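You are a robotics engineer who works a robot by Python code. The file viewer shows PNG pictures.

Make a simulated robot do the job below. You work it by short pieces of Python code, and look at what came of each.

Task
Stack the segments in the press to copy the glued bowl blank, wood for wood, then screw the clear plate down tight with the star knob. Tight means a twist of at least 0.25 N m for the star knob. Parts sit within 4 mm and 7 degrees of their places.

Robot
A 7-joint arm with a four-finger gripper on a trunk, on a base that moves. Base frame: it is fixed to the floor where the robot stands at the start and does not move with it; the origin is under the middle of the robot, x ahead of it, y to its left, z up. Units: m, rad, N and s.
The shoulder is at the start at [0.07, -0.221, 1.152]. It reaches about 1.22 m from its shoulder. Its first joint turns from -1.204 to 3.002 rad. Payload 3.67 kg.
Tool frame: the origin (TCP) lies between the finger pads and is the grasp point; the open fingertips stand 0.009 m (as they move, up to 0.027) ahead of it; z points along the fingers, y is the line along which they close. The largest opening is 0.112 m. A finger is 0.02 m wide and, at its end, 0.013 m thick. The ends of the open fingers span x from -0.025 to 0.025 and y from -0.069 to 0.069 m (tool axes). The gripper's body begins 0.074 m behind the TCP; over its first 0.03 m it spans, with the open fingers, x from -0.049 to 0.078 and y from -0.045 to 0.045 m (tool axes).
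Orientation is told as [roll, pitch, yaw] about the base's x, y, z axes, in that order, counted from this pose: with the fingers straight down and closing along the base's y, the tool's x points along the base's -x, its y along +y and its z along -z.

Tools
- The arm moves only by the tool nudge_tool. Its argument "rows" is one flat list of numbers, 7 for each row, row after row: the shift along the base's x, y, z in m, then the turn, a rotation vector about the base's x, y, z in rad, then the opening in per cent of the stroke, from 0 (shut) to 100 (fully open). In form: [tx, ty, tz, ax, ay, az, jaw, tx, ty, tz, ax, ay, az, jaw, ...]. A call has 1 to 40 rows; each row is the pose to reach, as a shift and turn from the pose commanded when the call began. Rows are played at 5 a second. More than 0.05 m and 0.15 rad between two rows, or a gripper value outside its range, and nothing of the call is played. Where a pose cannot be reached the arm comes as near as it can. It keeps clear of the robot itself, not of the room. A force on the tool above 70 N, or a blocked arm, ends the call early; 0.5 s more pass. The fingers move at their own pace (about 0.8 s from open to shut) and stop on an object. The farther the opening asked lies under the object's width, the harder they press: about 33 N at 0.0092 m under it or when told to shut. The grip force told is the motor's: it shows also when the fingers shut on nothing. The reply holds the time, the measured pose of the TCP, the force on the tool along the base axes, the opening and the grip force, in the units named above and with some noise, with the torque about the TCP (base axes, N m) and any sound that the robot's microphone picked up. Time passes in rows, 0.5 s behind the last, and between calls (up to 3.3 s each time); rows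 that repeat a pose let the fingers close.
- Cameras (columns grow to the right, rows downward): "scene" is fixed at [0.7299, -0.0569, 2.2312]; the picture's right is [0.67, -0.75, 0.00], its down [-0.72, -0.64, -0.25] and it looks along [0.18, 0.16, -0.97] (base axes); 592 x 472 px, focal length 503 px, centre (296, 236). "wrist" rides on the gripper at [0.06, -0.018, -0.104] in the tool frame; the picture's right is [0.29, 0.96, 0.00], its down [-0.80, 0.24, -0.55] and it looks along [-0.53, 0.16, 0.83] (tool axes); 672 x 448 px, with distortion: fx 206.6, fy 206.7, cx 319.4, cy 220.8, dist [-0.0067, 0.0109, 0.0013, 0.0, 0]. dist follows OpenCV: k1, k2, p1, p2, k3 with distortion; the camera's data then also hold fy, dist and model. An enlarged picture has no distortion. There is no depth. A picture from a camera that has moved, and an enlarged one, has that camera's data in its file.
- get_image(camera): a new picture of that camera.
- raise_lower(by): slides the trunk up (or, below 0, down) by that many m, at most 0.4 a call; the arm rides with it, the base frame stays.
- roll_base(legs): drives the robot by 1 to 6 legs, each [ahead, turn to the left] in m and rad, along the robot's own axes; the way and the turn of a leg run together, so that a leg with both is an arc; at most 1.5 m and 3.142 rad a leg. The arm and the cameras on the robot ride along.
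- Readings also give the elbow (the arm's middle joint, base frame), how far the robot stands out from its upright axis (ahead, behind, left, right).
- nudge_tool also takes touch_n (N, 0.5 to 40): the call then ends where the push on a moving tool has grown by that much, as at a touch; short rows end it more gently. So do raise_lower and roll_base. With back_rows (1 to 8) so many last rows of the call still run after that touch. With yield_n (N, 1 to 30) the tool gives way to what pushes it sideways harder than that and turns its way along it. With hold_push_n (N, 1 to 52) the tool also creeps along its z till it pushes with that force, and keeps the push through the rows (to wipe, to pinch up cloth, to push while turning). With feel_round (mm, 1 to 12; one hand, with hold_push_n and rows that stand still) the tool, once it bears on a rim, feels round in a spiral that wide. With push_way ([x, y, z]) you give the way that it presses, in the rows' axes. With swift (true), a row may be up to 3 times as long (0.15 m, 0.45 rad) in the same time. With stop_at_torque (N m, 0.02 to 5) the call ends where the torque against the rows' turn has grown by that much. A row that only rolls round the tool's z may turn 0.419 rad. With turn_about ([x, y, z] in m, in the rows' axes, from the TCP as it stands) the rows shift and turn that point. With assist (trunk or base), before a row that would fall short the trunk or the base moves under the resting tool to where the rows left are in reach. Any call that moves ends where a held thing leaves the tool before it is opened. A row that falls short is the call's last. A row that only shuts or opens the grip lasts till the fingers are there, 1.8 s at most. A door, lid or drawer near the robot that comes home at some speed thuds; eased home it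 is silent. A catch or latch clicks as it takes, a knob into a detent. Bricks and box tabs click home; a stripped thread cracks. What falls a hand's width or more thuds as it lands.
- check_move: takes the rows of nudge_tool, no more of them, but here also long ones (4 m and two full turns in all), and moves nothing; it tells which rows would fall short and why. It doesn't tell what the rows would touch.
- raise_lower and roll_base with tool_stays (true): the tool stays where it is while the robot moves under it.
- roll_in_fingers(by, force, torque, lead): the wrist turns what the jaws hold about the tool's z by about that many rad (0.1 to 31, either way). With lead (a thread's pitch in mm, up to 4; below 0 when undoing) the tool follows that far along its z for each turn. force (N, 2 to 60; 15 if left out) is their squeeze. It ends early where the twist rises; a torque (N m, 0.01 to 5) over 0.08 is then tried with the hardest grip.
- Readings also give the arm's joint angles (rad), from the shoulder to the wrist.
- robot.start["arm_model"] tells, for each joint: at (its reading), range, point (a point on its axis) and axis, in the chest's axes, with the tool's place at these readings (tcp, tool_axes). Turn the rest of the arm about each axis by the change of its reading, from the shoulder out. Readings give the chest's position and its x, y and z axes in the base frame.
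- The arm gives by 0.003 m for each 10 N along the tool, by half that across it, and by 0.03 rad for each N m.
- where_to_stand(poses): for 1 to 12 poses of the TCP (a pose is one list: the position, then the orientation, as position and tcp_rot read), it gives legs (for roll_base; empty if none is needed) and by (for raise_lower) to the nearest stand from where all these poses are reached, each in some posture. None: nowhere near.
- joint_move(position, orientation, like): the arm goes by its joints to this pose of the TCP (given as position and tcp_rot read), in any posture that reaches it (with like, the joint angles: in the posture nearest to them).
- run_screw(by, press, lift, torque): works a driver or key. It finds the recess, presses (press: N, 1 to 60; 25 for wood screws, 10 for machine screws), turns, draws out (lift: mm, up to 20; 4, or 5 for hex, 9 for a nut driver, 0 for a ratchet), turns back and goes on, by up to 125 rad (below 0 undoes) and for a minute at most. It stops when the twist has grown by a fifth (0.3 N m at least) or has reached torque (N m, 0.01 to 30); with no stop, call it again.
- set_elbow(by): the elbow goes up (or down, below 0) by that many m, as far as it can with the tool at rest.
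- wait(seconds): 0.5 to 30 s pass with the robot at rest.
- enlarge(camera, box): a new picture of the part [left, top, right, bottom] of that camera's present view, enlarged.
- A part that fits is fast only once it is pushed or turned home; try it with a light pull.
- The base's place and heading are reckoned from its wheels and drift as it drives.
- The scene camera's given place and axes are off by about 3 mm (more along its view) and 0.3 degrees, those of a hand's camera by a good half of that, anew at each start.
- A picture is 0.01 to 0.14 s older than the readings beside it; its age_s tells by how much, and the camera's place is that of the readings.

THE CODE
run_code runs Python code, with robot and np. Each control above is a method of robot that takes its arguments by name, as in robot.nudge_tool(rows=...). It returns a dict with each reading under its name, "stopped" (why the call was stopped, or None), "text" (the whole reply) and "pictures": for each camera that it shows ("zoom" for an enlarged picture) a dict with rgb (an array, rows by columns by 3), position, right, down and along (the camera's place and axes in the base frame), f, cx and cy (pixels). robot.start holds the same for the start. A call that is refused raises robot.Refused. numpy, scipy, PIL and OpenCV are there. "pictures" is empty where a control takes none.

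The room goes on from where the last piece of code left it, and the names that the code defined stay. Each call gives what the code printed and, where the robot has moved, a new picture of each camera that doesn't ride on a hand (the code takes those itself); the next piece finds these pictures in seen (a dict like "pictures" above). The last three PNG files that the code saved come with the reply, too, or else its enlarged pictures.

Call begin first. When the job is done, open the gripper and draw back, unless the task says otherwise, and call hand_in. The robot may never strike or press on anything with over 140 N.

Request:
begin()

```text
The code runs in /workdir/runs/start0.
t: 0.0
position: [0.6356, -0.0059, 1.1779]
tcp_rot: [-0.002, 0.002, 0.0]
force: [0.1, -0.7, -0.6]
ft_torque: [-0.02, 0.01, 0.01]
gripper_width: 0.112
grip_force: 0.1
joint angles: [2.831, -0.026, 0.415, 1.869, -0.122, -0.981, 0.473]
elbow: [0.2617, -0.1959, 1.6341]
trunk travel left (down, up): [-0.6, 0.24]
robot x, y, heading: [-0.0023, 0.0047, -0.001]
stands out: [0.703, 0.28, 0.3, 0.3]
chest position: [0.0007, -0.0008, 1.1517]
chest axes: [[1.0, 0.0, -0.0001], [0.0, 1.0, 0.0002], [0.0001, -0.0002, 1.0]]
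at 0 s; pictures: scene
```

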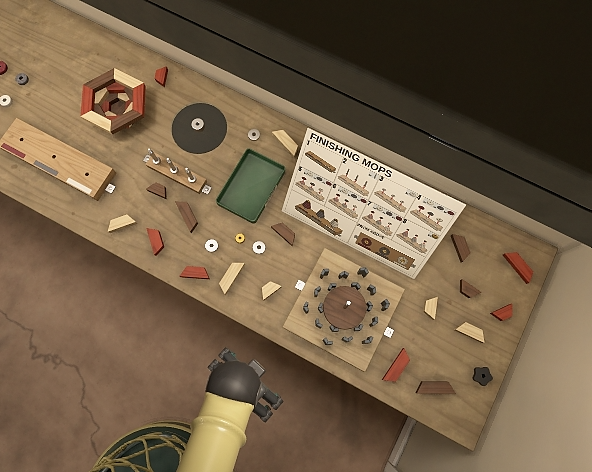

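```python
from PIL import Image
import cv2
print(robot.start.keys())
print({k:v for k,v in robot.start.items() if k not in('pictures','text')})
def save(p,name):
    Image.fromarray(np.asarray(p['rgb']).astype(np.uint8)).save(name)
r=robot.enlarge(camera='scene',box=[65,55,165,145]); z=r['pictures']['zoom']; print(z['rgb'].shape,{k:v for k,v in z.items() if k!='rgb'}); save(z,'a.png')
r=robot.enlarge(camera='scene',box=[275,240,415,380]); save(r['pictures']['zoom'],'b.png')
r=robot.get_image(camera='wrist'); save(r['pictures']['wrist'],'c.png');print({k:v for k,v in r['pictures']['wrist'].items() if k!='rgb'})
```

```text
dict_keys(['stopped', 'text', 't', 'position', 'tcp_rot', 'force', 'ft_torque', 'gripper_width', 'grip_force', 'joint angles', 'elbow', 'trunk travel left (down, up)', 'robot x, y, heading', 'stands out', 'chest position', 'chest axes', 'pictures', 'arm_model'])
{'stopped': None, 't': 0.0, 'position': [0.6356, -0.0059, 1.1779], 'tcp_rot': [-0.002, 0.002, 0.0], 'force': [0.1, -0.7, -0.6], 'ft_torque': [-0.02, 0.01, 0.01], 'gripper_width': 0.112, 'grip_force': 0.1, 'joint angles': [2.831, -0.026, 0.415, 1.869, -0.122, -0.981, 0.473], 'elbow': [0.2617, -0.1959, 1.6341], 'trunk travel left (down, up)': [-0.6, 0.24], 'robot x, y, heading': [-0.0023, 0.0047, -0.001], 'stands out': [0.703, 0.28, 0.3, 0.3], 'chest position': [0.0007, -0.0008, 1.1517], 'chest axes': [[1.0, 0.0, -0.0001], [0.0, 1.0, 0.0002], [0.0001, -0.0002, 1.0]], 'arm_model': {'at': [2.8304, -0.02601, 0.41591, 1.86855, -0.122, -0.9807, 0.47298], 'range': [[-1.15192, 2.96706], [-0.40143, 2.56563], [-2.56563, 2.56563], [0.03491, 2.51327], [-2.86234, 2.86234], [-2.00713, 2.00713], [-3.00197, 3.00197]], 'point': [[0.0698, -0.136, 0.0001], [0.0698, -0.2213, 0.0001], [0.1176, -0.2172, 0.1486], [0.2607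, -0.1929, 0.4844], [0.3943, -0.1295, 0.4291], [0.6357, -0.006, 0.2474], [0.6357, -0.006, 0.1924]], 'axis': [[0.0, -1.0, 0.0002], [0.952, -0.0001, -0.3061], [0.306, 0.0262, 0.9517], [-0.3919, 0.9145, 0.1008], [0.7397, 0.3784, -0.5565], [0.4556, -0.8902, 0.0003], [0.0001, -0.0002, -1.0]], 'slides': [False, False, False, False, False, False, False], 'tcp': [0.6358, -0.0061, 0.0259], 'tool_axes': [[-1.0, 0.0, -0.0001], [0.0, 1.0, -0.0002], [0.0001, -0.0002, -1.0]]}}
(472, 592, 3) {'position': array([ 0.7299, -0.0569,  2.2312]), 'right': array([ 0.6654, -0.7465,  0.    ]), 'down': array([-0.7234, -0.6449, -0.2466]), 'along': array([ 0.1841,  0.1641, -0.9691]), 'f': 2640.3, 'cx': 1245.2, 'cy': 949.2, 'age_s': 0.041}
{'position': array([ 0.5769, -0.0251,  1.2803]), 'right': array([-0.2879,  0.9577,  0.001 ]), 'down': array([0.7974, 0.2391, 0.5541]), 'along': array([ 0.5304,  0.1603, -0.8325]), 'f': 206.6, 'cx': 319.4, 'cy': 220.8, 'fy': 206.7, 'dist': array([-0.0067,  0.0109,  0.0013,  0.    ,  0.    ]), 'model': 'radial', 'age_s': 0.05}
at 0 s; pictures: a.png, b.png, c.png
```

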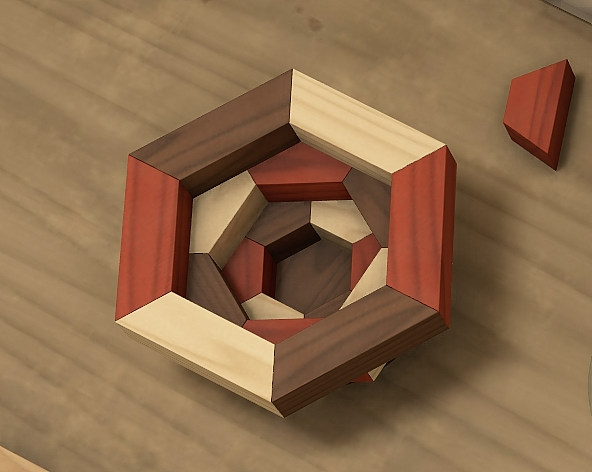

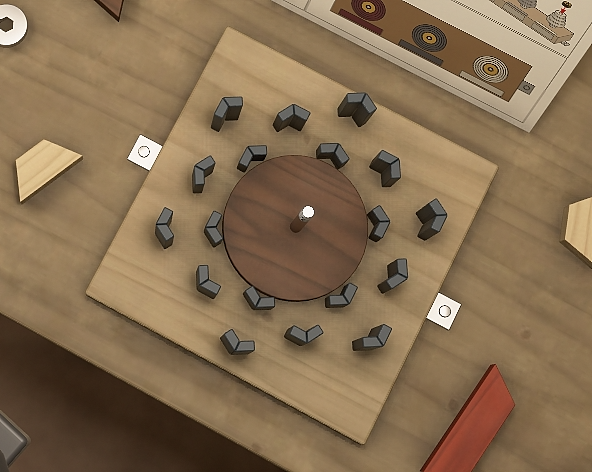

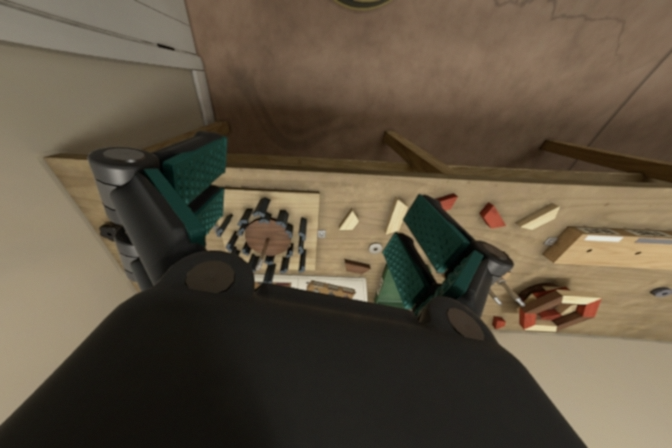

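```python
def zoom(box,name,cam='scene'):
    r=robot.enlarge(camera=cam,box=box); z=r['pictures']['zoom']; save(z,name); return z
z1=zoom([130,50,320,200],'a.png')
z2=zoom([90,170,310,330],'b.png')
z3=zoom([360,220,570,420],'c.png')
```

```text
at 0 s; pictures: a.png, b.png, c.png
```

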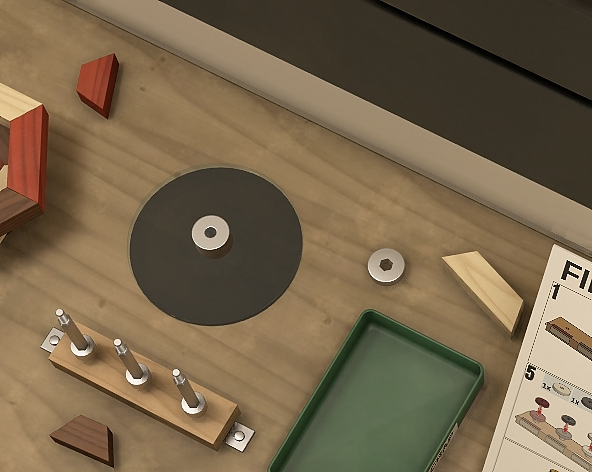

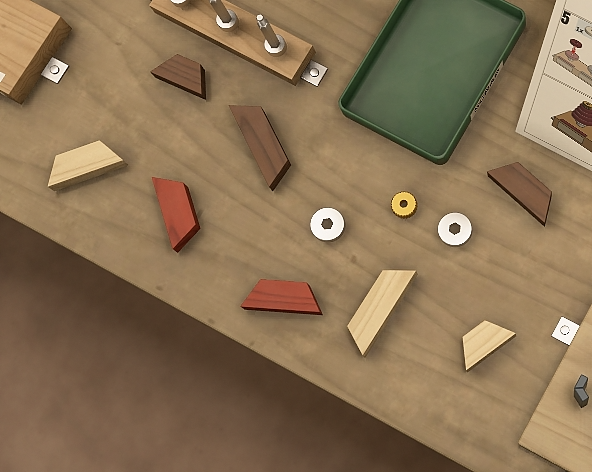

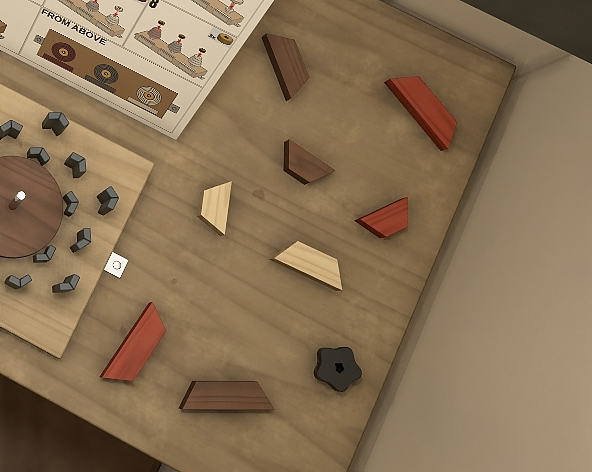

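```python
from scipy.spatial.transform import Rotation as Rot
np.set_printoptions(precision=4,suppress=True,linewidth=160)
def cam_of(p): return {k:v for k,v in p.items() if k!='rgb'}
def ray(c,uv):
    uv=np.atleast_2d(np.array(uv,float))
    fx=c['f']; fy=c.get('fy',fx)
    if 'dist' in c and c['dist'] is not None:
        K=np.array([[fx,0,c['cx']],[0,fy,c['cy']],[0,0,1]])
        n=cv2.undistortPoints(uv.reshape(-1,1,2),K,np.array(c['dist'],float)).reshape(-1,2)
    else:
        n=np.c_[(uv[:,0]-c['cx'])/fx,(uv[:,1]-c['cy'])/fy]
    d=n[:,:1]*np.array(c['right'])+n[:,1:]*np.array(c['down'])+np.array(c['along'])
    return d/np.linalg.norm(d,axis=1,keepdims=True)
def onz(c,uv,z):
    d=ray(c,uv); o=np.array(c['position'])
    t=(z-o[2])/d[:,2]
    return o+d*t[:,None]
def proj(c,P):
    P=np.atleast_2d(np.array(P,float))-np.array(c['position'])
    x=P@np.array(c['right']);y=P@np.array(c['down']);z=P@np.array(c['along'])
    x=x/z;y=y/z
    if 'dist' in c and c['dist'] is not None:
        k1,k2,p1,p2,k3=c['dist']; r2=x*x+y*y; g=1+k1*r2+k2*r2*r2+k3*r2**3
        x,y=x*g+2*p1*x*y+p2*(r2+2*x*x), y*g+p1*(r2+2*y*y)+2*p2*x*y
    return np.c_[c['cx']+c['f']*x,c['cy']+c.get('fy',c['f'])*y]
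def tri(obs):
    A=np.zeros((3,3));b=np.zeros(3)
    for c,uv in obs:
        d=ray(c,uv)[0];M=np.eye(3)-np.outer(d,d);A+=M;b+=M@np.array(c['position'])
    P=np.linalg.solve(A,b)
    return P,[np.round(proj(c,P)[0]-np.array(uv),1) for c,uv in obs]
S=robot.start['pictures']['scene']; W=robot.get_image(camera='wrist')['pictures']['wrist']
print(tri([(S,(300,286)),(W,(322,233))]))
print(tri([(S,(259,247)),(W,(376,247))]))
print(tri([(S,(283,327)),(W,(320,192))]))
print(tri([(S,(474,449)),(W,(46,157))]))
```

```text
(array([0.8944, 0.0765, 0.8382]), [array([-0.5, -0.3]), array([-0.6, -0.1])])
(array([0.9001, 0.2379, 0.8356]), [array([-0.5, -0.1]), array([-0.6,  0.1])])
(array([0.7792, 0.0361, 0.8408]), [array([-0.4, -0.3]), array([-0.6, -0.1])])
(array([ 0.8768, -0.5454,  0.827 ]), [array([0. , 0.7]), array([0.9, 0.7])])
at 0 s; pictures: none, as the robot has not moved
```

```python
def scene_tiles(x0=0,y0=0,x1=592,y1=472,w=148,h=118):
    T=[]
    for y in range(y0,y1,h):
        for x in range(x0,x1,w):
            xx=min(x,592-w);yy=min(y,472-h)
            T.append(robot.enlarge(camera='scene',box=[xx,yy,xx+w,yy+h])['pictures']['zoom'])
    return T
def ortho(pics,z,xr,yr,res):
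    # image: up = +x, left = +y
    xs=np.arange(xr[1],xr[0],-res); ys=np.arange(yr[1],yr[0],-res)
    X,Y=np.meshgrid(xs,ys,indexing='ij')
    P=np.c_[X.ravel(),Y.ravel(),np.full(X.size,z)]
    out=np.zeros(X.shape+(3,),np.uint8)
    for p in pics:
        uv=proj(p,P).reshape(X.shape+(2,)).astype(np.float32)
        h,w=p['rgb'].shape[:2]
        m=(uv[...,0]>=-0.6)&(uv[...,0]<=w-0.4)&(uv[...,1]>=-0.6)&(uv[...,1]<=h-0.4)
        im=cv2.remap(np.asarray(p['rgb']).astype(np.uint8),uv[...,0],uv[...,1],cv2.INTER_LINEAR,borderMode=cv2.BORDER_REPLICATE)
        out[m]=im[m]
    return out
def grid(im,xr,yr,res,step=0.1):
    im=im.copy()
    for x in np.arange(np.ceil(xr[0]/step)*step,xr[1],step):
        r=int(round((xr[1]-x)/res)); cv2.line(im,(0,r),(12,r),(0,255,255),1); cv2.putText(im,'%.2f'%x,(14,r+4),0,0.4,(0,255,255),1)
        for y in np.arange(np.ceil(yr[0]/step)*step,yr[1],step):
            c=int(round((yr[1]-y)/res)); cv2.drawMarker(im,(c,r),(0,255,255),0,5,1)
    for y in np.arange(np.ceil(yr[0]/step)*step,yr[1],step):
        c=int(round((yr[1]-y)/res)); cv2.putText(im,'%.2f'%y,(c-14,12),0,0.4,(0,255,255),1)
    return im
T0=scene_tiles()
xr=(0.6,1.45);yr=(-0.7,1.15)
im=ortho(T0,0.84,xr,yr,0.001); Image.fromarray(grid(im,xr,yr,0.001)).save('map.png')
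```

```text
at 0 s; pictures: map.png
```

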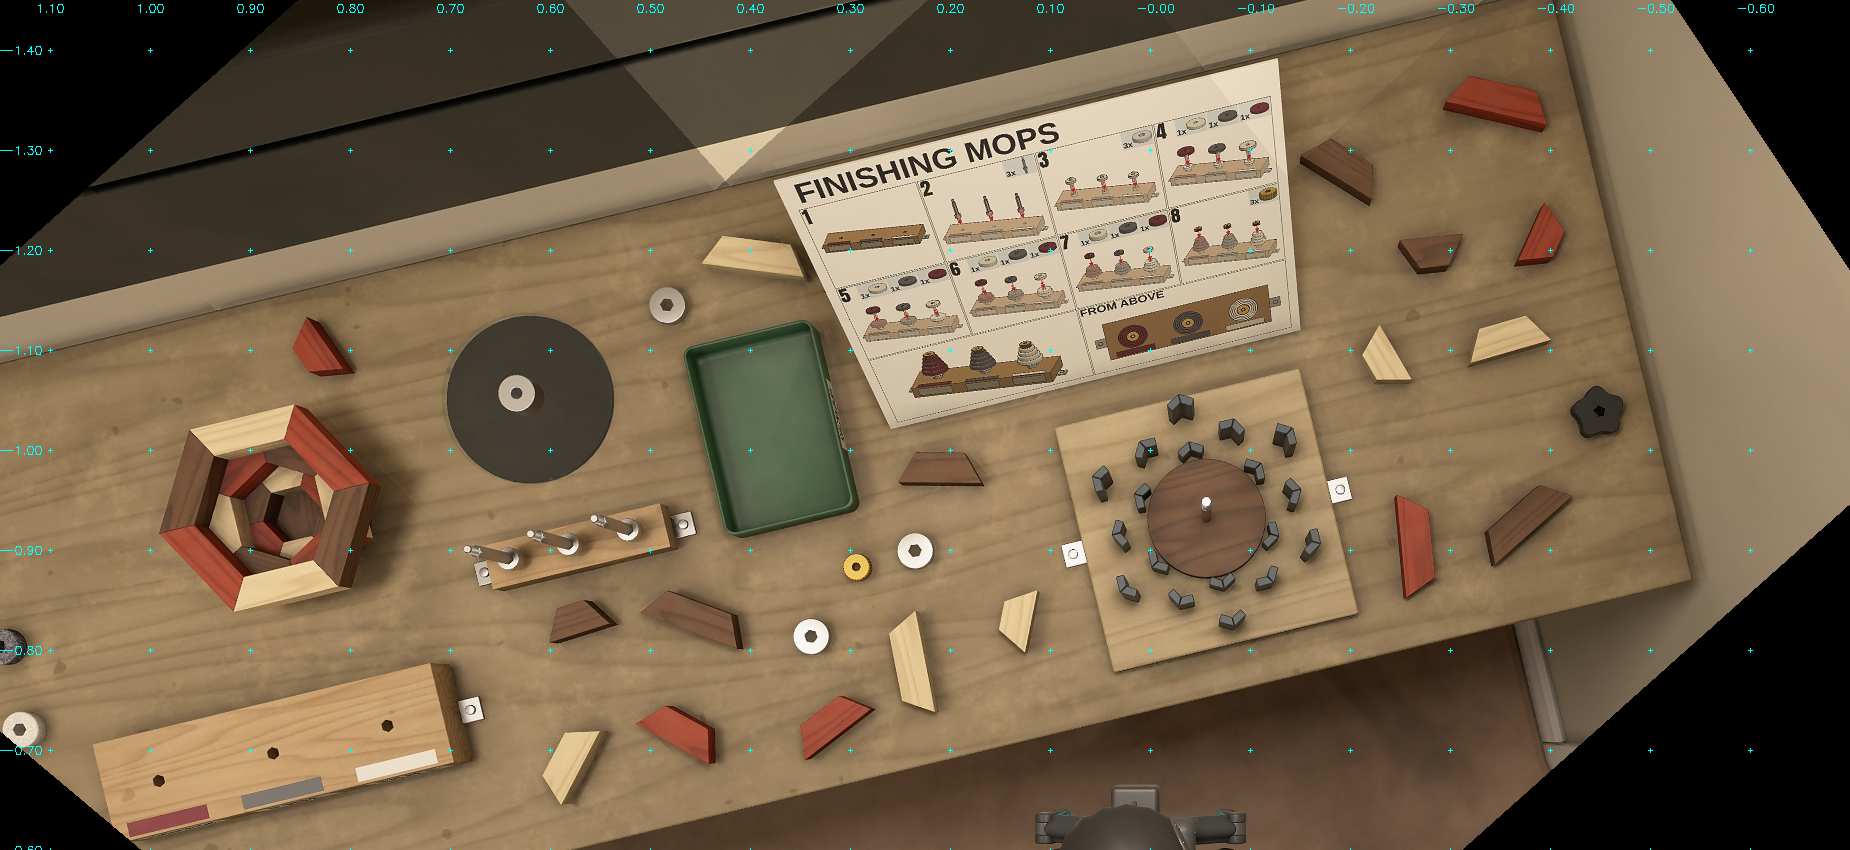

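```python
z=zoom([80,60,560,380],'a.png','wrist'); print(z['rgb'].shape,z['f'])
z=zoom([195,335,295,430],'b.png')
segs0={'rs1':(1.103,0.828),'ml1':(1.195,0.397),'ws1':(0.83,0.567),'wl1':(0.832,0.455),'mm1':(0.685,0.58),'rm1':(0.717,0.47),'rm2':(0.725,0.315),'ml2':(0.79,0.238),'ms1':(0.83,0.13),'wm1':(0.982,0.208),
'wm2':(1.28,-0.19),'ws2':(1.198,-0.28),'rl1':(1.348,-0.347),'rs2':(1.215,-0.39),'ms2':(1.095,-0.235),'mm2':(1.11,-0.358),'rl2':(0.905,-0.265),'wl2':(0.928,-0.375)}
P=[[1.103,0.828,0.86,0,0,0],[1.348,-0.347,0.86,0,0,0],[1.04,-0.45,0.86,0,0,0],[0.93,-0.056,0.9,0,0,0],[0.685,0.58,0.86,0,0,0],[1.05,0.62,0.86,0,0,0]]
print(robot.where_to_stand(poses=P)['text'])
print(robot.where_to_stand(poses=P[1:])['text'])
print(robot.where_to_stand(poses=P[1:4])['text'])
```

```text
(448, 672, 3) 289.4
legs: [[0.0, 0.541], [0.4373, 0.0], [0.0, 0.506]]
by: 0.0
legs: [[0.0, 0.38], [0.4039, 0.0], [0.0, 0.143]]
by: -0.1
legs: [[0.0, -0.141], [0.5303, 0.0], [0.0, 0.141]]
by: 0.0
at 0 s; pictures: scene, a.png, b.png
```

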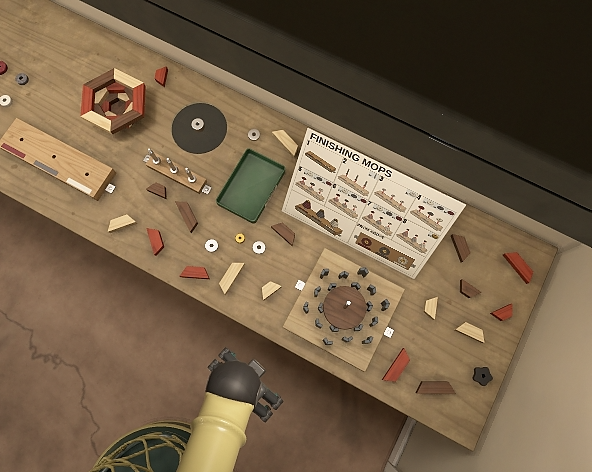

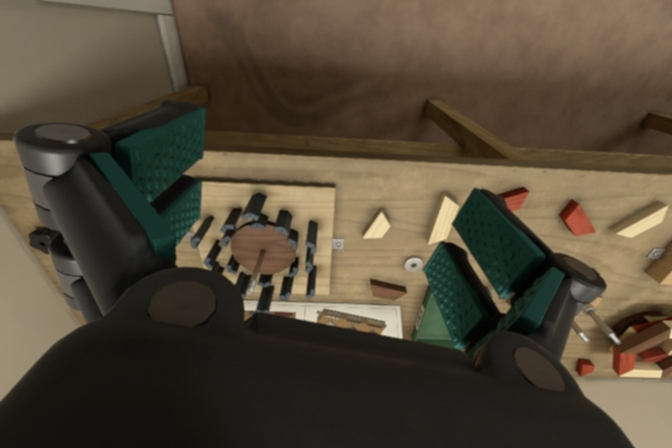

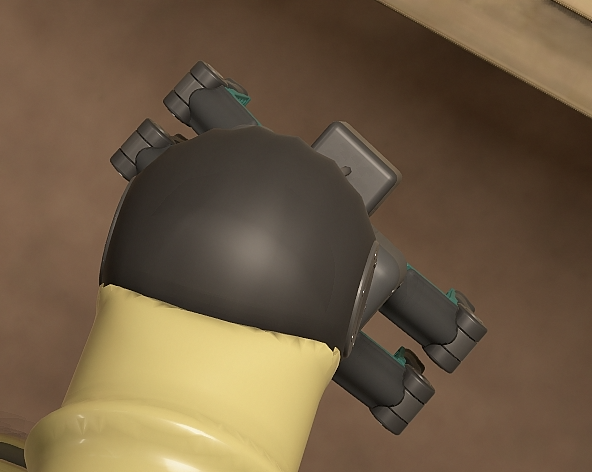

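```python
R0=np.array([[-1,0,0],[0,1,0],[0,0,-1.]])
def Rof(rpy): return Rot.from_euler('xyz',rpy).as_matrix()@R0
def rpy_of(R): return Rot.from_matrix(R@R0.T).as_euler('xyz')
def Rdown(yaw): return Rof([0,0,yaw])
ST={'jaw':100.0,'last':robot.start}
def upd(r):
    if 'position' in r: ST['last']=r
    return r
def pose(r=None):
    r=r or ST['last']; return np.array(r['position']),Rof(r['tcp_rot'])
def brief(r=None):
    r=r or ST['last']
    print('t',r['t'],'p',r['position'],'rot',r['tcp_rot'],'F',r['force'],'T',r['ft_torque'],'w',r['gripper_width'],'g',r['grip_force'],'q',np.round(r['joint angles'],2).tolist(),'stop',r['stopped'])
def mkrows(dp,rv,jaw,step=0.04,astep=0.13,hold=0,jaw0=None):
    dp=np.array(dp,float);rv=np.array(rv,float)
    n=int(max(1,np.ceil(np.linalg.norm(dp)/step-1e-9),np.ceil(np.linalg.norm(rv)/astep-1e-9)))
    rows=[list(dp*i/n)+list(rv*i/n)+[jaw] for i in range(1,n+1)]
    rows+= [rows[-1]]*hold
    return rows
def flat(rows): return [float(v) for r in rows for v in r]
def nudge(dp=(0,0,0),rv=(0,0,0),jaw=None,step=0.04,astep=0.13,hold=0,**kw):
    if jaw is None: jaw=ST['jaw']
    ST['jaw']=jaw
    rows=mkrows(dp,rv,jaw,step,astep,hold)
    assert len(rows)<=40
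    return upd(robot.nudge_tool(rows=flat(rows),**kw))
r=nudge(jaw=0,hold=2); print(r['text']); print(r['pictures'].keys())
z=zoom([200,60,500,260],'a.png','wrist')
r=nudge(jaw=27,hold=2); brief()
z=zoom([200,60,500,260],'b.png','wrist')
```

```text
t: 1.8
position: [0.6353, -0.0062, 1.1779]
tcp_rot: [-0.002, 0.003, 0.0]
force: [0.6, 0.1, -0.3]
mean force: [0.08, 0.29, 0.02]
ft_torque: [-0.02, -0.01, 0.03]
gripper_width: 0.0001
grip_force: 27.1
joint angles: [2.831, -0.026, 0.415, 1.869, -0.122, -0.981, 0.473]
elbow: [0.2617, -0.1959, 1.6341]
joints allow a turn about the tool's z of: [0.873, -4.363]
trunk travel left (down, up): [-0.6, 0.24]
robot x, y, heading: [-0.0023, 0.0047, -0.001]
stands out: [0.703, 0.28, 0.3, 0.3]
chest position: [0.0007, -0.0008, 1.1517]
chest axes: [[1.0, 0.0, -0.0002], [0.0, 1.0, 0.0002], [0.0002, -0.0002, 1.0]]
dict_keys([])
t 2.8 p [0.6355, -0.0064, 1.1777] rot [-0.002, 0.003, 0.0] F [-0.6, 0.0, -0.7] T [0.01, 0.02, -0.01] w 0.0301 g 0.0 q [2.83, -0.02, 0.42, 1.87, -0.12, -0.98, 0.47] stop None
at 3 s; pictures: scene, a.png, b.png
```

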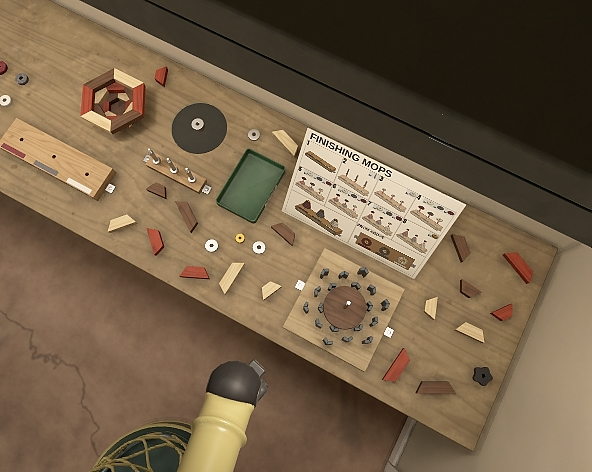

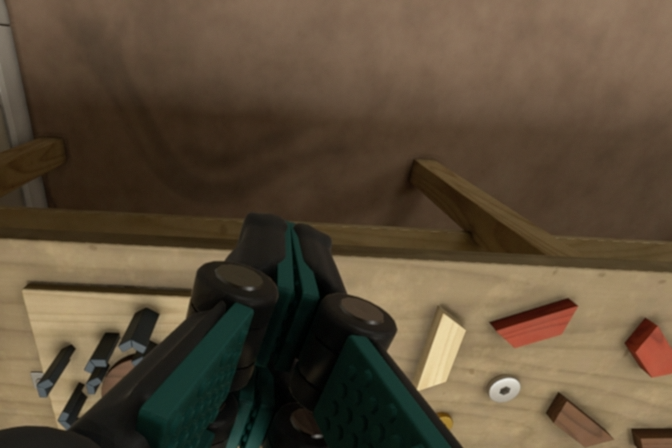

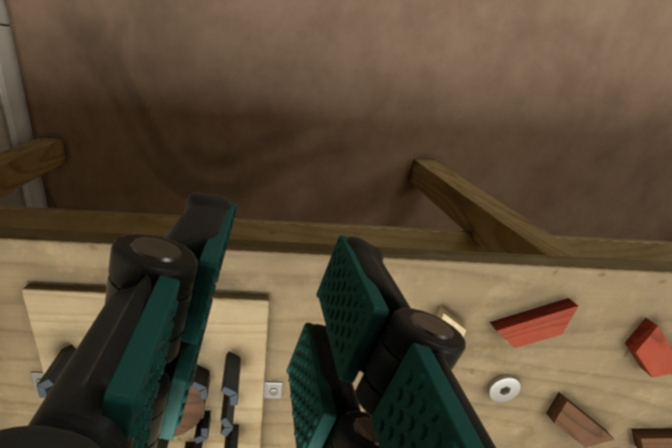

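```python
def delta(p,R):
    p0,Rc=pose()
    return np.array(p,float)-p0, Rot.from_matrix(R@Rc.T).as_rotvec()
def check(p,R):
    dp,rv=delta(p,R)
    return robot.check_move(rows=flat(mkrows(dp,rv,ST['jaw'])))
def goto(p,R,**kw):
    dp,rv=delta(p,R); return nudge(dp,rv,**kw)
Rh=Rof([0,-np.pi/2,0])
c=check([0.85,-0.05,1.4],Rh); print(c)
```

```text
{'stopped': None, 'text': 'every row is in reach', 'every row is in reach': '', 'pictures': {}}
at 3 s; pictures: scene
```

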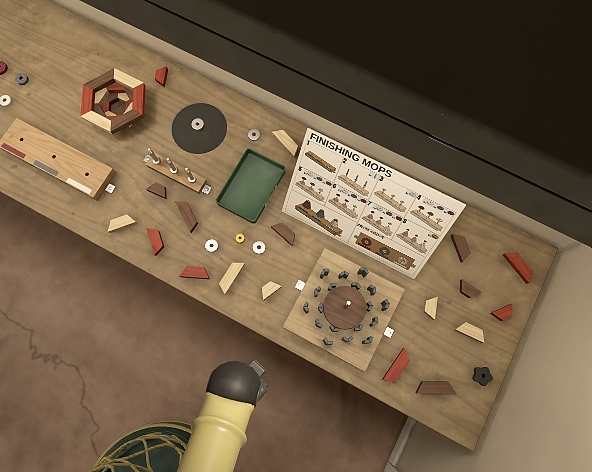

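```python
def zoom_at(P,half,cam='scene',c=None):
    c=c or S
    uv=proj(c,P)[0]; 
    W_,H_=(592,472) if cam=='scene' else (672,448)
    hw=half; hh=half*H_/W_
    u=np.clip(uv[0],hw,W_-hw);v=np.clip(uv[1],hh,H_-hh)
    return robot.enlarge(camera=cam,box=[int(round(u-hw)),int(round(v-hh)),int(round(u+hw)),int(round(v+hh))])['pictures']['zoom']
def plane_view(pic,O,a,b,ar,br,res):
    A=np.arange(ar[0],ar[1],res);B=np.arange(br[0],br[1],res)
    AA,BB=np.meshgrid(A,B)
    P=np.array(O)+AA.ravel()[:,None]*np.array(a)+BB.ravel()[:,None]*np.array(b)
    uv=proj(pic,P).reshape(AA.shape+(2,)).astype(np.float32)
    return cv2.remap(np.asarray(pic['rgb']).astype(np.uint8),uv[...,0],uv[...,1],cv2.INTER_CUBIC)
def ticks(im,ar,br,res,step=0.01):
    im=im.copy()
    for a in np.arange(np.ceil(ar[0]/step-1e-6)*step,ar[1],step):
        c=int(round((a-ar[0])/res)); cv2.putText(im,'%d'%round(a*1000),(c-10,12),0,0.35,(0,255,255),1)
        for b in np.arange(np.ceil(br[0]/step-1e-6)*step,br[1],step):
            r=int(round((b-br[0])/res)); cv2.drawMarker(im,(c,r),(0,255,255),0,3,1)
    for b in np.arange(np.ceil(br[0]/step-1e-6)*step,br[1],step):
        r=int(round((b-br[0])/res)); cv2.putText(im,'%d'%round(b*1000),(2,r+4),0,0.35,(0,255,255),1)
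    return im
goto([0.73,-0.057,1.4],Rh); brief()
p,R=pose()
z=zoom_at(p-0.03*R[:,2],65)
ar=(-0.09,0.09);br=(-0.12,0.05)
Image.fromarray(ticks(plane_view(z,p-0.02*R[:,0]*np.sign(-R[2,0]),R[:,1],R[:,2],ar,br,0.00025),ar,br,0.00025)).save('a.png')
print(R)
nudge(rv=[-np.pi/2,0,0]); brief()
p,R=pose()
z=zoom_at(p-0.03*R[:,2],65)
Image.fromarray(ticks(plane_view(z,p+0.02*R[:,1]*np.sign(R[2,1]),R[:,0],R[:,2],ar,br,0.00025),ar,br,0.00025)).save('b.png')
```

```text
t 5.9 p [0.7299, -0.0572, 1.4005] rot [3.015, -1.564, -3.007] F [-0.6, 0.0, -0.5] T [-0.03, 0.01, -0.05] w 0.0301 g 0.0 q [2.77, 0.46, 0.79, 2.18, -2.49, -1.1, 2.1] stop None
[[ 0.0067 -0.008   0.9999]
 [ 0.0009  1.      0.008 ]
 [-1.      0.0009  0.0067]]
t 9.0 p [0.7302, -0.058, 1.4002] rot [-1.57, -0.001, 1.575] F [-0.1, 0.4, 0.4] T [-0.01, 0.01, 0.04] w 0.0301 g 0.1 q [2.74, 0.48, 0.82, 2.18, -2.49, -1.12, 0.49] stop None
at 9 s; pictures: scene, a.png, b.png
```

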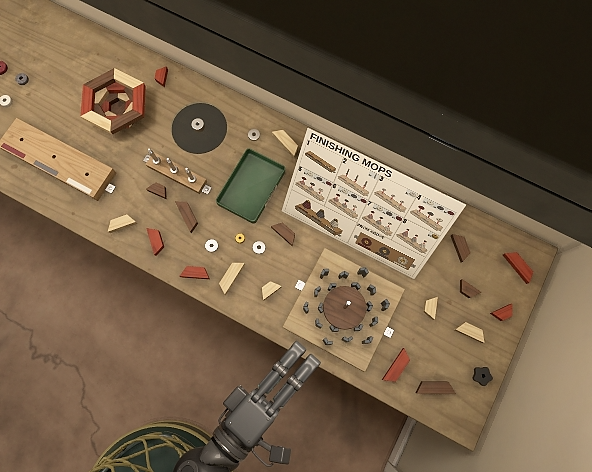

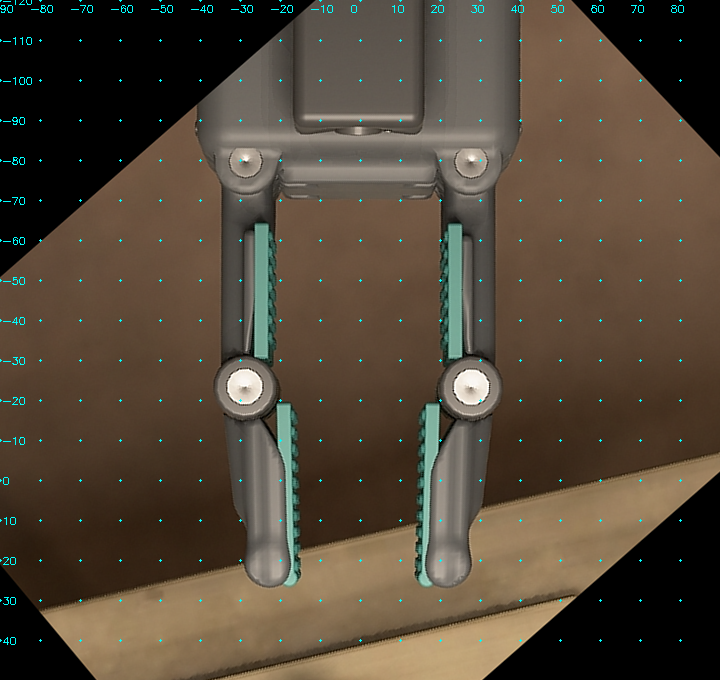

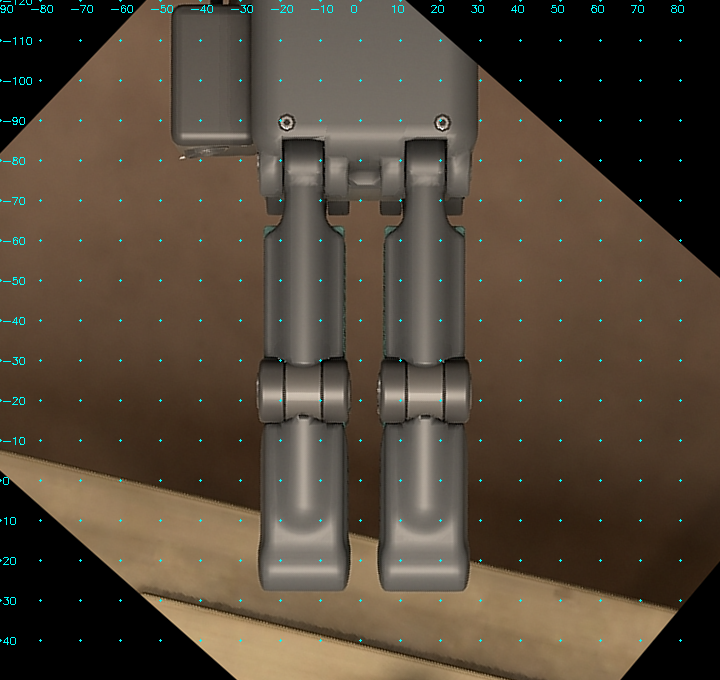

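```python
nudge(rv=[np.pi/2,0,0])
goto([0.6356,-0.006,1.25],Rdown(0)); brief()
th=np.arctan2(0.20,0.348); d=np.hypot(0.348,0.196)
r=upd(robot.roll_base(legs=[[0,float(th)],[float(d),0],[0,float(np.radians(36)-th)]])); print(r['text'])
```

```text
t 16.3 p [0.6349, -0.0072, 1.2489] rot [0.009, -0.004, -0.001] F [-0.1, -0.6, -0.5] T [0.02, -0.01, -0.01] w 0.0301 g 0.1 q [2.22, 0.52, 1.41, 1.79, -1.0, -1.61, 1.24] stop None
t: 21.2
position: [0.8493, 0.5784, 1.2496]
tcp_rot: [0.006, -0.002, 0.646]
force: [-0.9, -0.2, 0.2]
ft_torque: [0.03, -0.01, -0.02]
gripper_width: 0.0301
grip_force: 0.0
joint angles: [2.22, 0.522, 1.405, 1.791, -0.991, -1.611, 1.236]
elbow: [0.9646, 0.1112, 1.4297]
trunk travel left (down, up): [-0.599, 0.241]
robot x, y, heading: [0.337, 0.2017, 0.646]
stands out: [0.687, 0.28, 0.3, 0.53]
chest position: [0.3385, 0.1999, 1.1519]
chest axes: [[0.798, 0.6026, -0.0002], [-0.6026, 0.798, -0.0002], [0.0001, 0.0003, 1.0]]
at 21 s; pictures: scene
```

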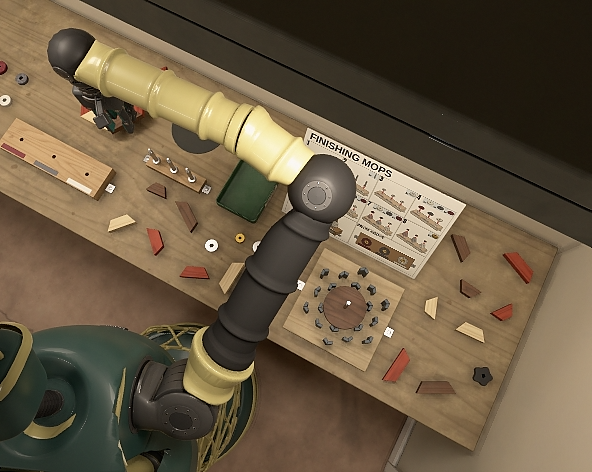

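```python
CAMT=np.array([0.06,-0.018,-0.104])
def wcam():
    return robot.get_image(camera='wrist')['pictures']['wrist']
def tcp_for_cam(c,yaw):
    R=Rdown(yaw); return np.array(c)-R@CAMT,R
p,R=tcp_for_cam([0.90,0.82,1.17],0.9)
print(p,check(p,R)['text'])
goto(p,R,jaw=100); brief(); print(ST['last']['elbow'])
w=wcam(); save(w,'a.png')
z=zoom_at([0.92,0.84,0.88],110,'wrist',w); save(z,'b.png')
```

```text
[0.9232 0.8782 1.066 ] every row is in reach
t 24.1 p [0.9222, 0.878, 1.0672] rot [-0.002, -0.002, 0.9] F [0.4, 0.6, 0.2] T [0.01, -0.01, -0.01] w 0.112 g 0.1 q [1.87, -0.0, 1.32, 1.0, -1.18, -1.52, 0.7] stop None
[0.9043, 0.3943, 1.2938]
at 24 s; pictures: scene, a.png, b.png
```

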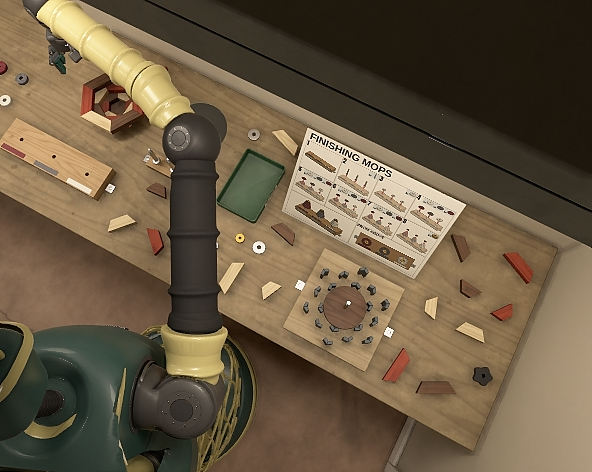

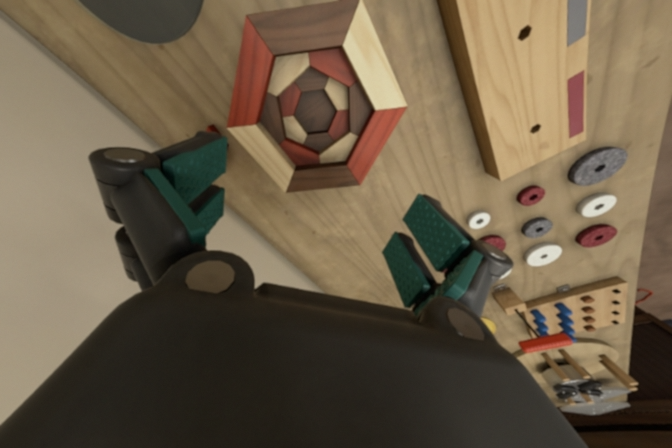

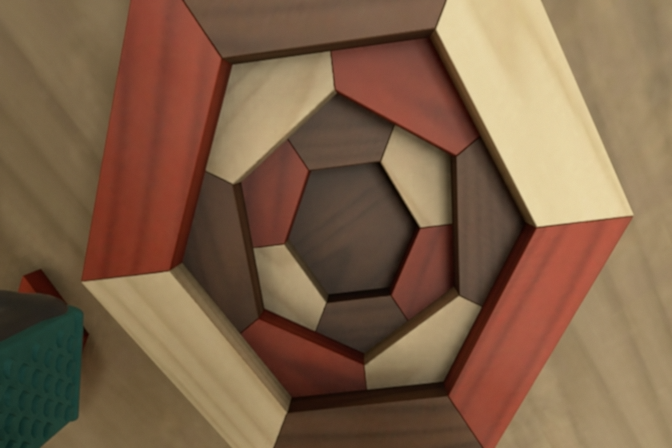

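```python
OBS={'blank':[z]}
goto([0.9,0.6,1.15],Rdown(0.6))
p,R=tcp_for_cam([0.90,-0.056,1.17],0.0)
print(p,check(p+[0,0,0.07],R)['text'])
goto(p+[0,0,0.07],R); brief(); print(ST['last']['elbow'])
w=wcam(); save(w,'a.png')
z=zoom_at([0.93,-0.056,0.86],110,'wrist',w); save(z,'b.png')
```

```text
[ 0.96  -0.038  1.066] every row is in reach
t 32.2 p [0.9594, -0.0367, 1.1352] rot [0.001, 0.001, 0.003] F [-0.2, 0.2, 0.3] T [0.02, 0.01, -0.02] w 0.112 g 0.1 q [1.83, 1.86, 1.85, 2.28, -1.26, -2.01, 1.12] stop None
[0.7426, -0.4093, 1.1433]
at 32 s; pictures: scene, a.png, b.png
```

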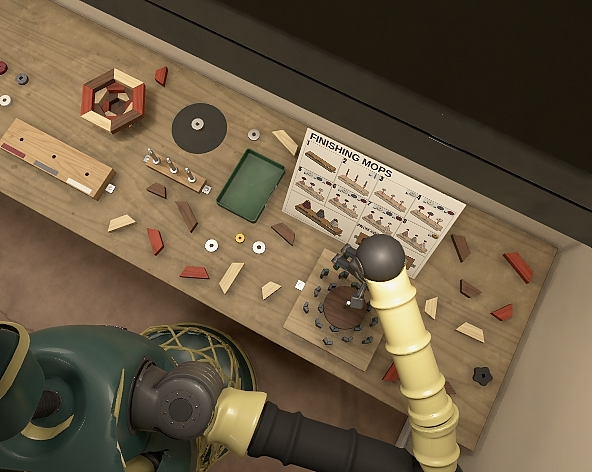

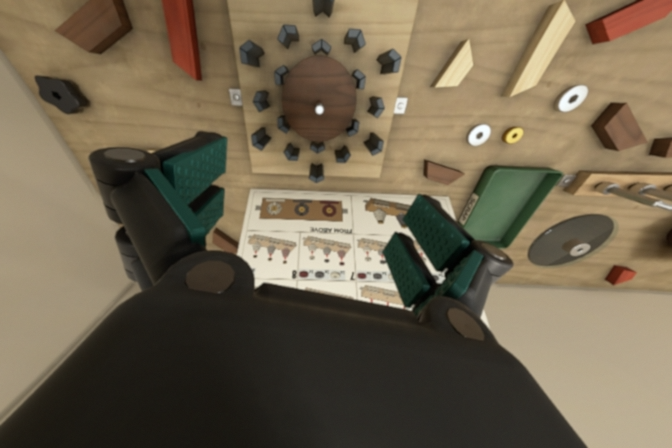

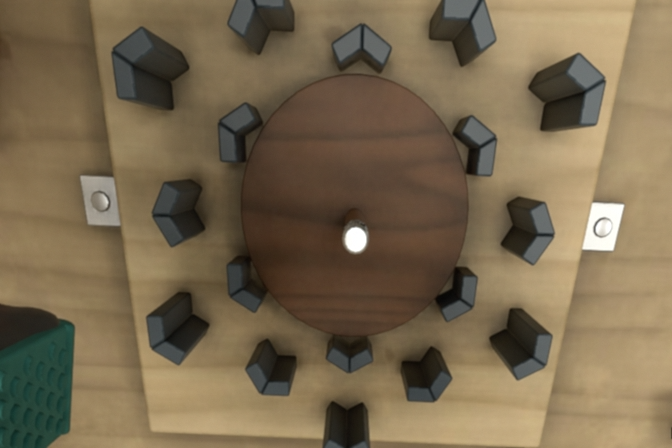

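```python
r=upd(robot.raise_lower(by=0.18,tool_stays=True)); brief(); print(r['elbow'],r['trunk travel left (down, up)'])
r=upd(robot.set_elbow(by=0.25)); brief(); print(r['text'])
```

```text
t 35.3 p [0.9599, -0.036, 1.1339] rot [0.003, 0.001, 0.003] F [-0.2, -0.5, 0.1] T [0.03, 0.04, 0.0] w 0.112 g 0.0 q [1.71, 1.98, 1.51, 2.37, -1.56, -1.65, 1.04] stop None
[0.6892, -0.4344, 1.3177] [-0.79, 0.05]
t 39.1 p [0.9599, -0.0358, 1.1347] rot [0.001, 0.001, 0.003] F [-0.9, 0.4, -0.2] T [0.01, 0.01, 0.01] w 0.112 g 0.1 q [0.62, 2.15, 2.22, 2.37, -1.37, -1.1, 0.98] stop None
t: 39.1
position: [0.9599, -0.0358, 1.1347]
tcp_rot: [0.001, 0.001, 0.003]
force: [-0.9, 0.4, -0.2]
ft_torque: [0.01, 0.01, 0.01]
gripper_width: 0.112
grip_force: 0.1
joint angles: [0.623, 2.154, 2.222, 2.372, -1.367, -1.105, 0.977]
elbow: [0.6882, -0.3754, 1.5659]
trunk travel left (down, up): [-0.79, 0.05]
robot x, y, heading: [0.337, 0.2017, 0.644]
stands out: [0.419, 0.28, 0.3, 0.76]
chest position: [0.3374, 0.1992, 1.3402]
chest axes: [[0.7983, 0.6022, 0.0], [-0.6022, 0.7983, 0.0002], [0.0001, -0.0001, 1.0]]
at 39 s; pictures: scene
```

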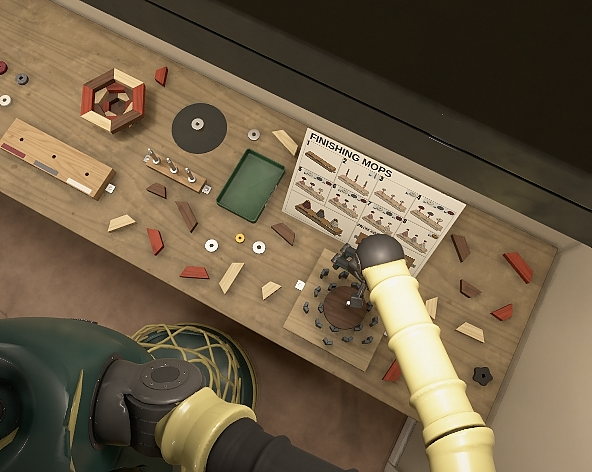

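```python
def snap(P,half=110):
    w=wcam()
    z=zoom_at(P,half,'wrist',w)
    return w,z
def settle():
    return upd(robot.wait(seconds=0.5))
PC=np.array([0.93,-0.056,0.87])
views=[]
for yaw,off in [(0,(0,0)),(0.8,(0,0)),(1.6,(0,0)),(-0.8,(0,0)),(-1.6,(0,0)),(0,(-0.12,0))]:
    p=np.array([PC[0]+off[0],PC[1]+off[1],1.06]);R=Rdown(yaw)
    c=check(p,R)['text']
    if 'every row' not in c: print(yaw,c); continue
    goto(p,R); r=settle(); brief(); print(r['elbow'])
    w,z=snap(PC,130); views.append((r,w,z))
def montage(ims,cols,name):
    h,w=ims[0].shape[:2]; rows=(len(ims)+cols-1)//cols
    M=np.zeros((rows*h,cols*w,3),np.uint8)
    for i,im in enumerate(ims): M[(i//cols)*h:(i//cols+1)*h,(i%cols)*w:(i%cols+1)*w]=im
    Image.fromarray(M).save(name)
montage([v[2]['rgb'] for v in views],2,'a.png')
```

```text
t 40.6 p [0.9287, -0.0563, 1.0599] rot [-0.004, -0.002, -0.007] F [0.1, -0.2, -0.3] T [0.01, 0.02, 0.01] w 0.112 g 0.0 q [0.58, 2.14, 2.05, 2.42, -1.56, -0.94, 1.05] stop None
[0.7026, -0.3698, 1.563]
t 42.9 p [0.9311, -0.0562, 1.0601] rot [0.002, 0.001, 0.803] F [-0.9, 0.6, -0.1] T [-0.02, 0.02, -0.04] w 0.112 g 0.0 q [0.59, 2.14, 2.04, 2.41, -1.55, -0.95, 0.24] stop None
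[0.7028, -0.3762, 1.561]
t 45.2 p [0.9294, -0.0564, 1.0596] rot [-0.002, 0.004, 1.599] F [1.0, -0.9, -0.2] T [0.01, -0.02, -0.02] w 0.112 g 0.1 q [0.6, 2.13, 2.04, 2.42, -1.56, -0.96, -0.55] stop None
[0.7026, -0.3751, 1.5587]
t 49.9 p [0.9306, -0.0564, 1.0626] rot [0.0, -0.002, -0.794] F [-0.9, -0.5, -0.3] T [0.01, -0.06, 0.01] w 0.112 g 0.1 q [0.57, 2.14, 2.06, 2.42, -1.55, -0.94, 1.84] stop None
[0.7032, -0.3689, 1.5667]
t 52.1 p [0.9309, -0.0556, 1.0583] rot [0.003, -0.004, -1.601] F [-0.3, 0.4, -0.7] T [-0.02, 0.02, -0.01] w 0.112 g 0.1 q [0.56, 2.14, 2.06, 2.42, -1.56, -0.94, 2.66] stop None
[0.7058, -0.3712, 1.5647]
0 would fall short: row 6, 7, 8, 9, 10, 11, 12, 13 (row 6: joint 4 at its end (1 is at the shoulder); short by 0.01 m and 0.122 rad; the last pose is in reach with the trunk moved by -0.3 m; with assist the robot looks for a place from which the rows are in reach)
at 52 s; pictures: scene, a.png
```

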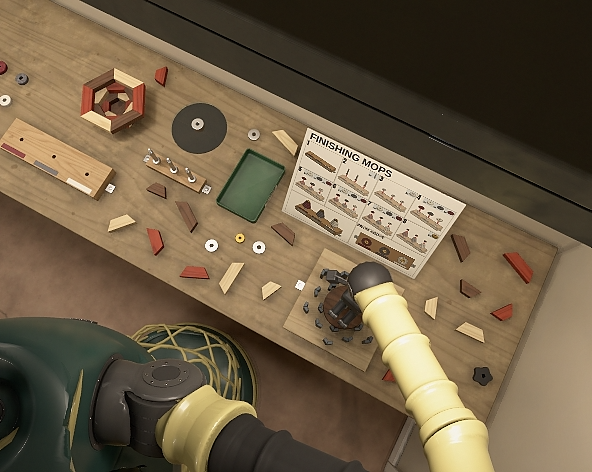

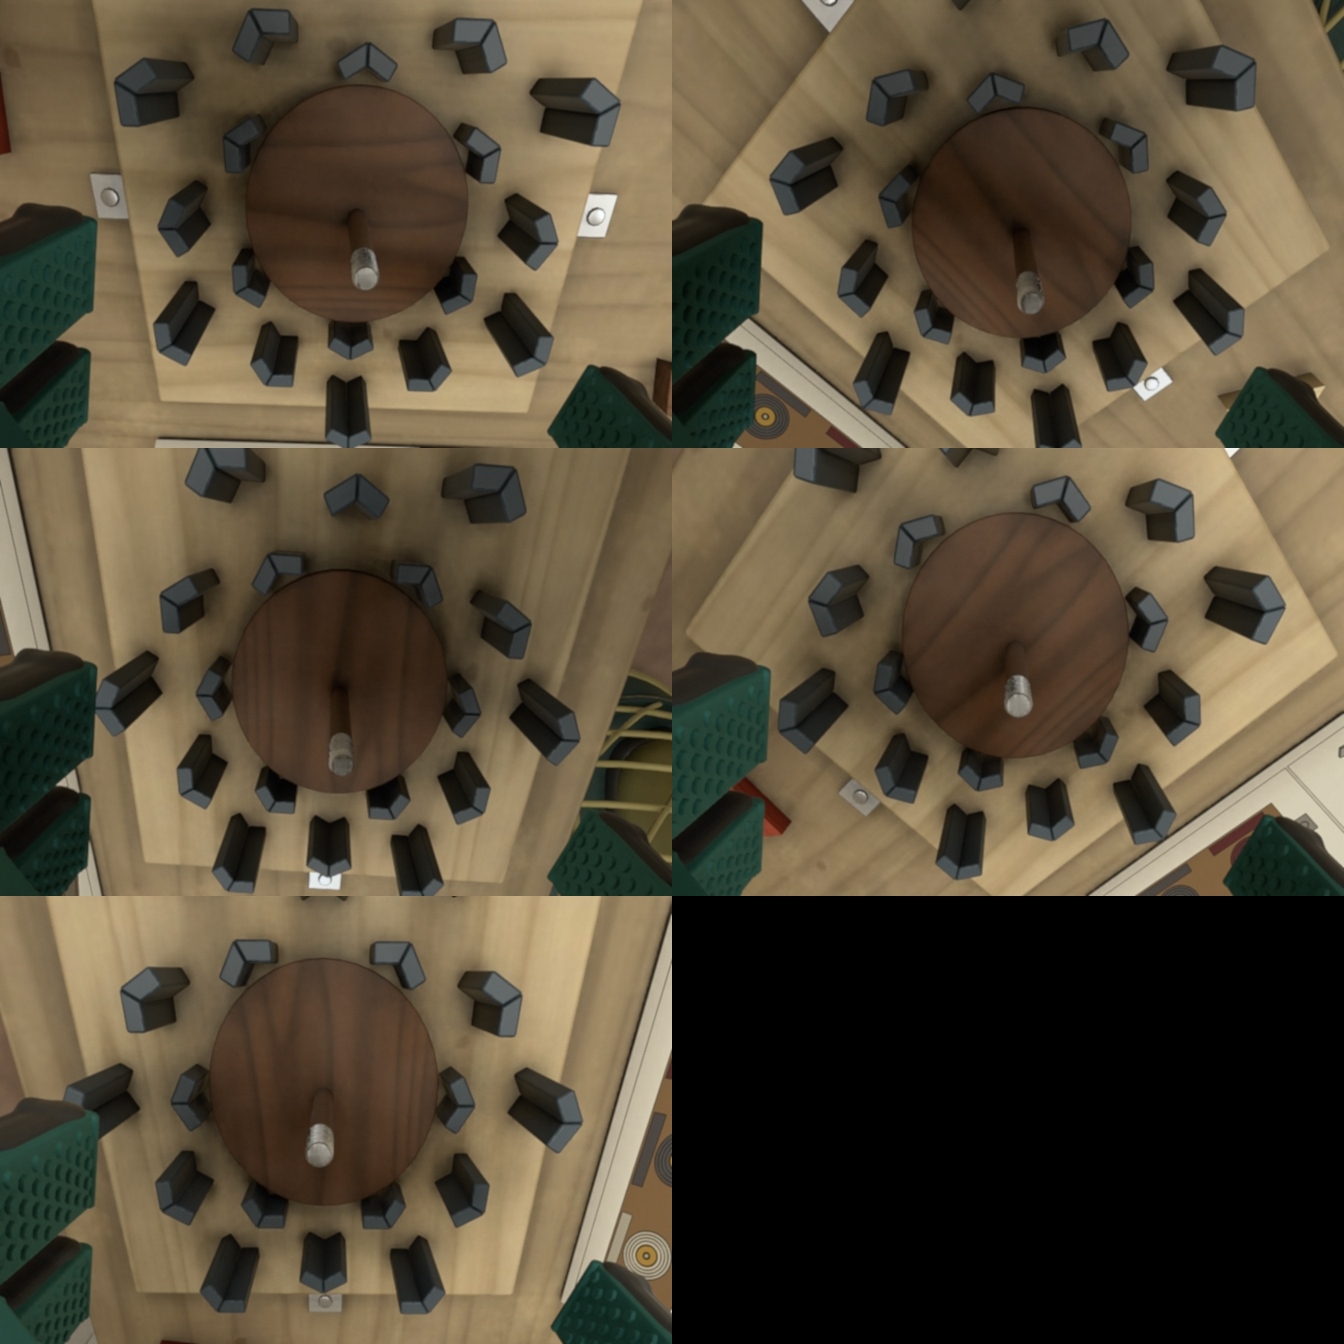

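```python
Z=[v[2] for v in views]
print('rod',tri(list(zip(Z,[(366,278),(358,302),(341,315),(347,255),(321,257)]))))
print('boltL',tri([(Z[0],(596,216)),(Z[1],(479,384)),(Z[2],(325,432))]))
print('boltR',tri([(Z[0],(109,197)),(Z[3],(190,349)),(Z[4],(325,406))]))
for v in views:
    r,w,z=v; p,R=pose(r)
    print(R.T@(w['position']-p), R.T@w['right'],R.T@w['along'], z['f'], np.abs(z['position']-w['position']).max())
# rectified close views
ims=[]
for z in Z[:4]:
    ar=(-0.14,0.14);br=(-0.14,0.14)
    ims.append(ticks(plane_view(z,[0.93,-0.056,0.855],[0,-1,0],[-1,0,0],ar,br,0.0004),ar,br,0.0004,0.02))
montage(ims,2,'a.png')
```

```text
rod (array([ 0.9239, -0.0467,  0.9706]), [array([ 0.1, -1. ]), array([ 5.6, -1.2]), array([ 2. , -2.1]), array([3.9, 2.4]), array([3.8, 2.4])])
boltL (array([0.8907, 0.0861, 0.8435]), [array([-0.6,  2.4]), array([3. , 0.4]), array([-0.1, -2.1])])
boltR (array([ 0.9563, -0.1791,  0.8457]), [array([ 1.6, -1.7]), array([-0.1, -0.2]), array([1.4, 1.5])])
[ 0.0589 -0.0188 -0.104 ] [ 0.2906  0.9568 -0.0014] [-0.5312  0.1626  0.8315] 530.8 0.0
[ 0.0592 -0.0197 -0.1026] [0.2859 0.9583 0.0012] [-0.5316  0.1575  0.8322] 533.2 0.0
[ 0.0601 -0.0192 -0.104 ] [ 0.2869  0.958  -0.0007] [-0.5316  0.1598  0.8318] 530.8 0.0
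[ 0.0604 -0.0177 -0.1022] [0.2876 0.9577 0.0004] [-0.5309  0.159   0.8324] 533.2 0.0
[ 0.061  -0.0187 -0.1025] [ 0.2858  0.9583 -0.0004] [-0.532   0.159   0.8316] 533.2 0.0
at 52 s; pictures: a.png
```

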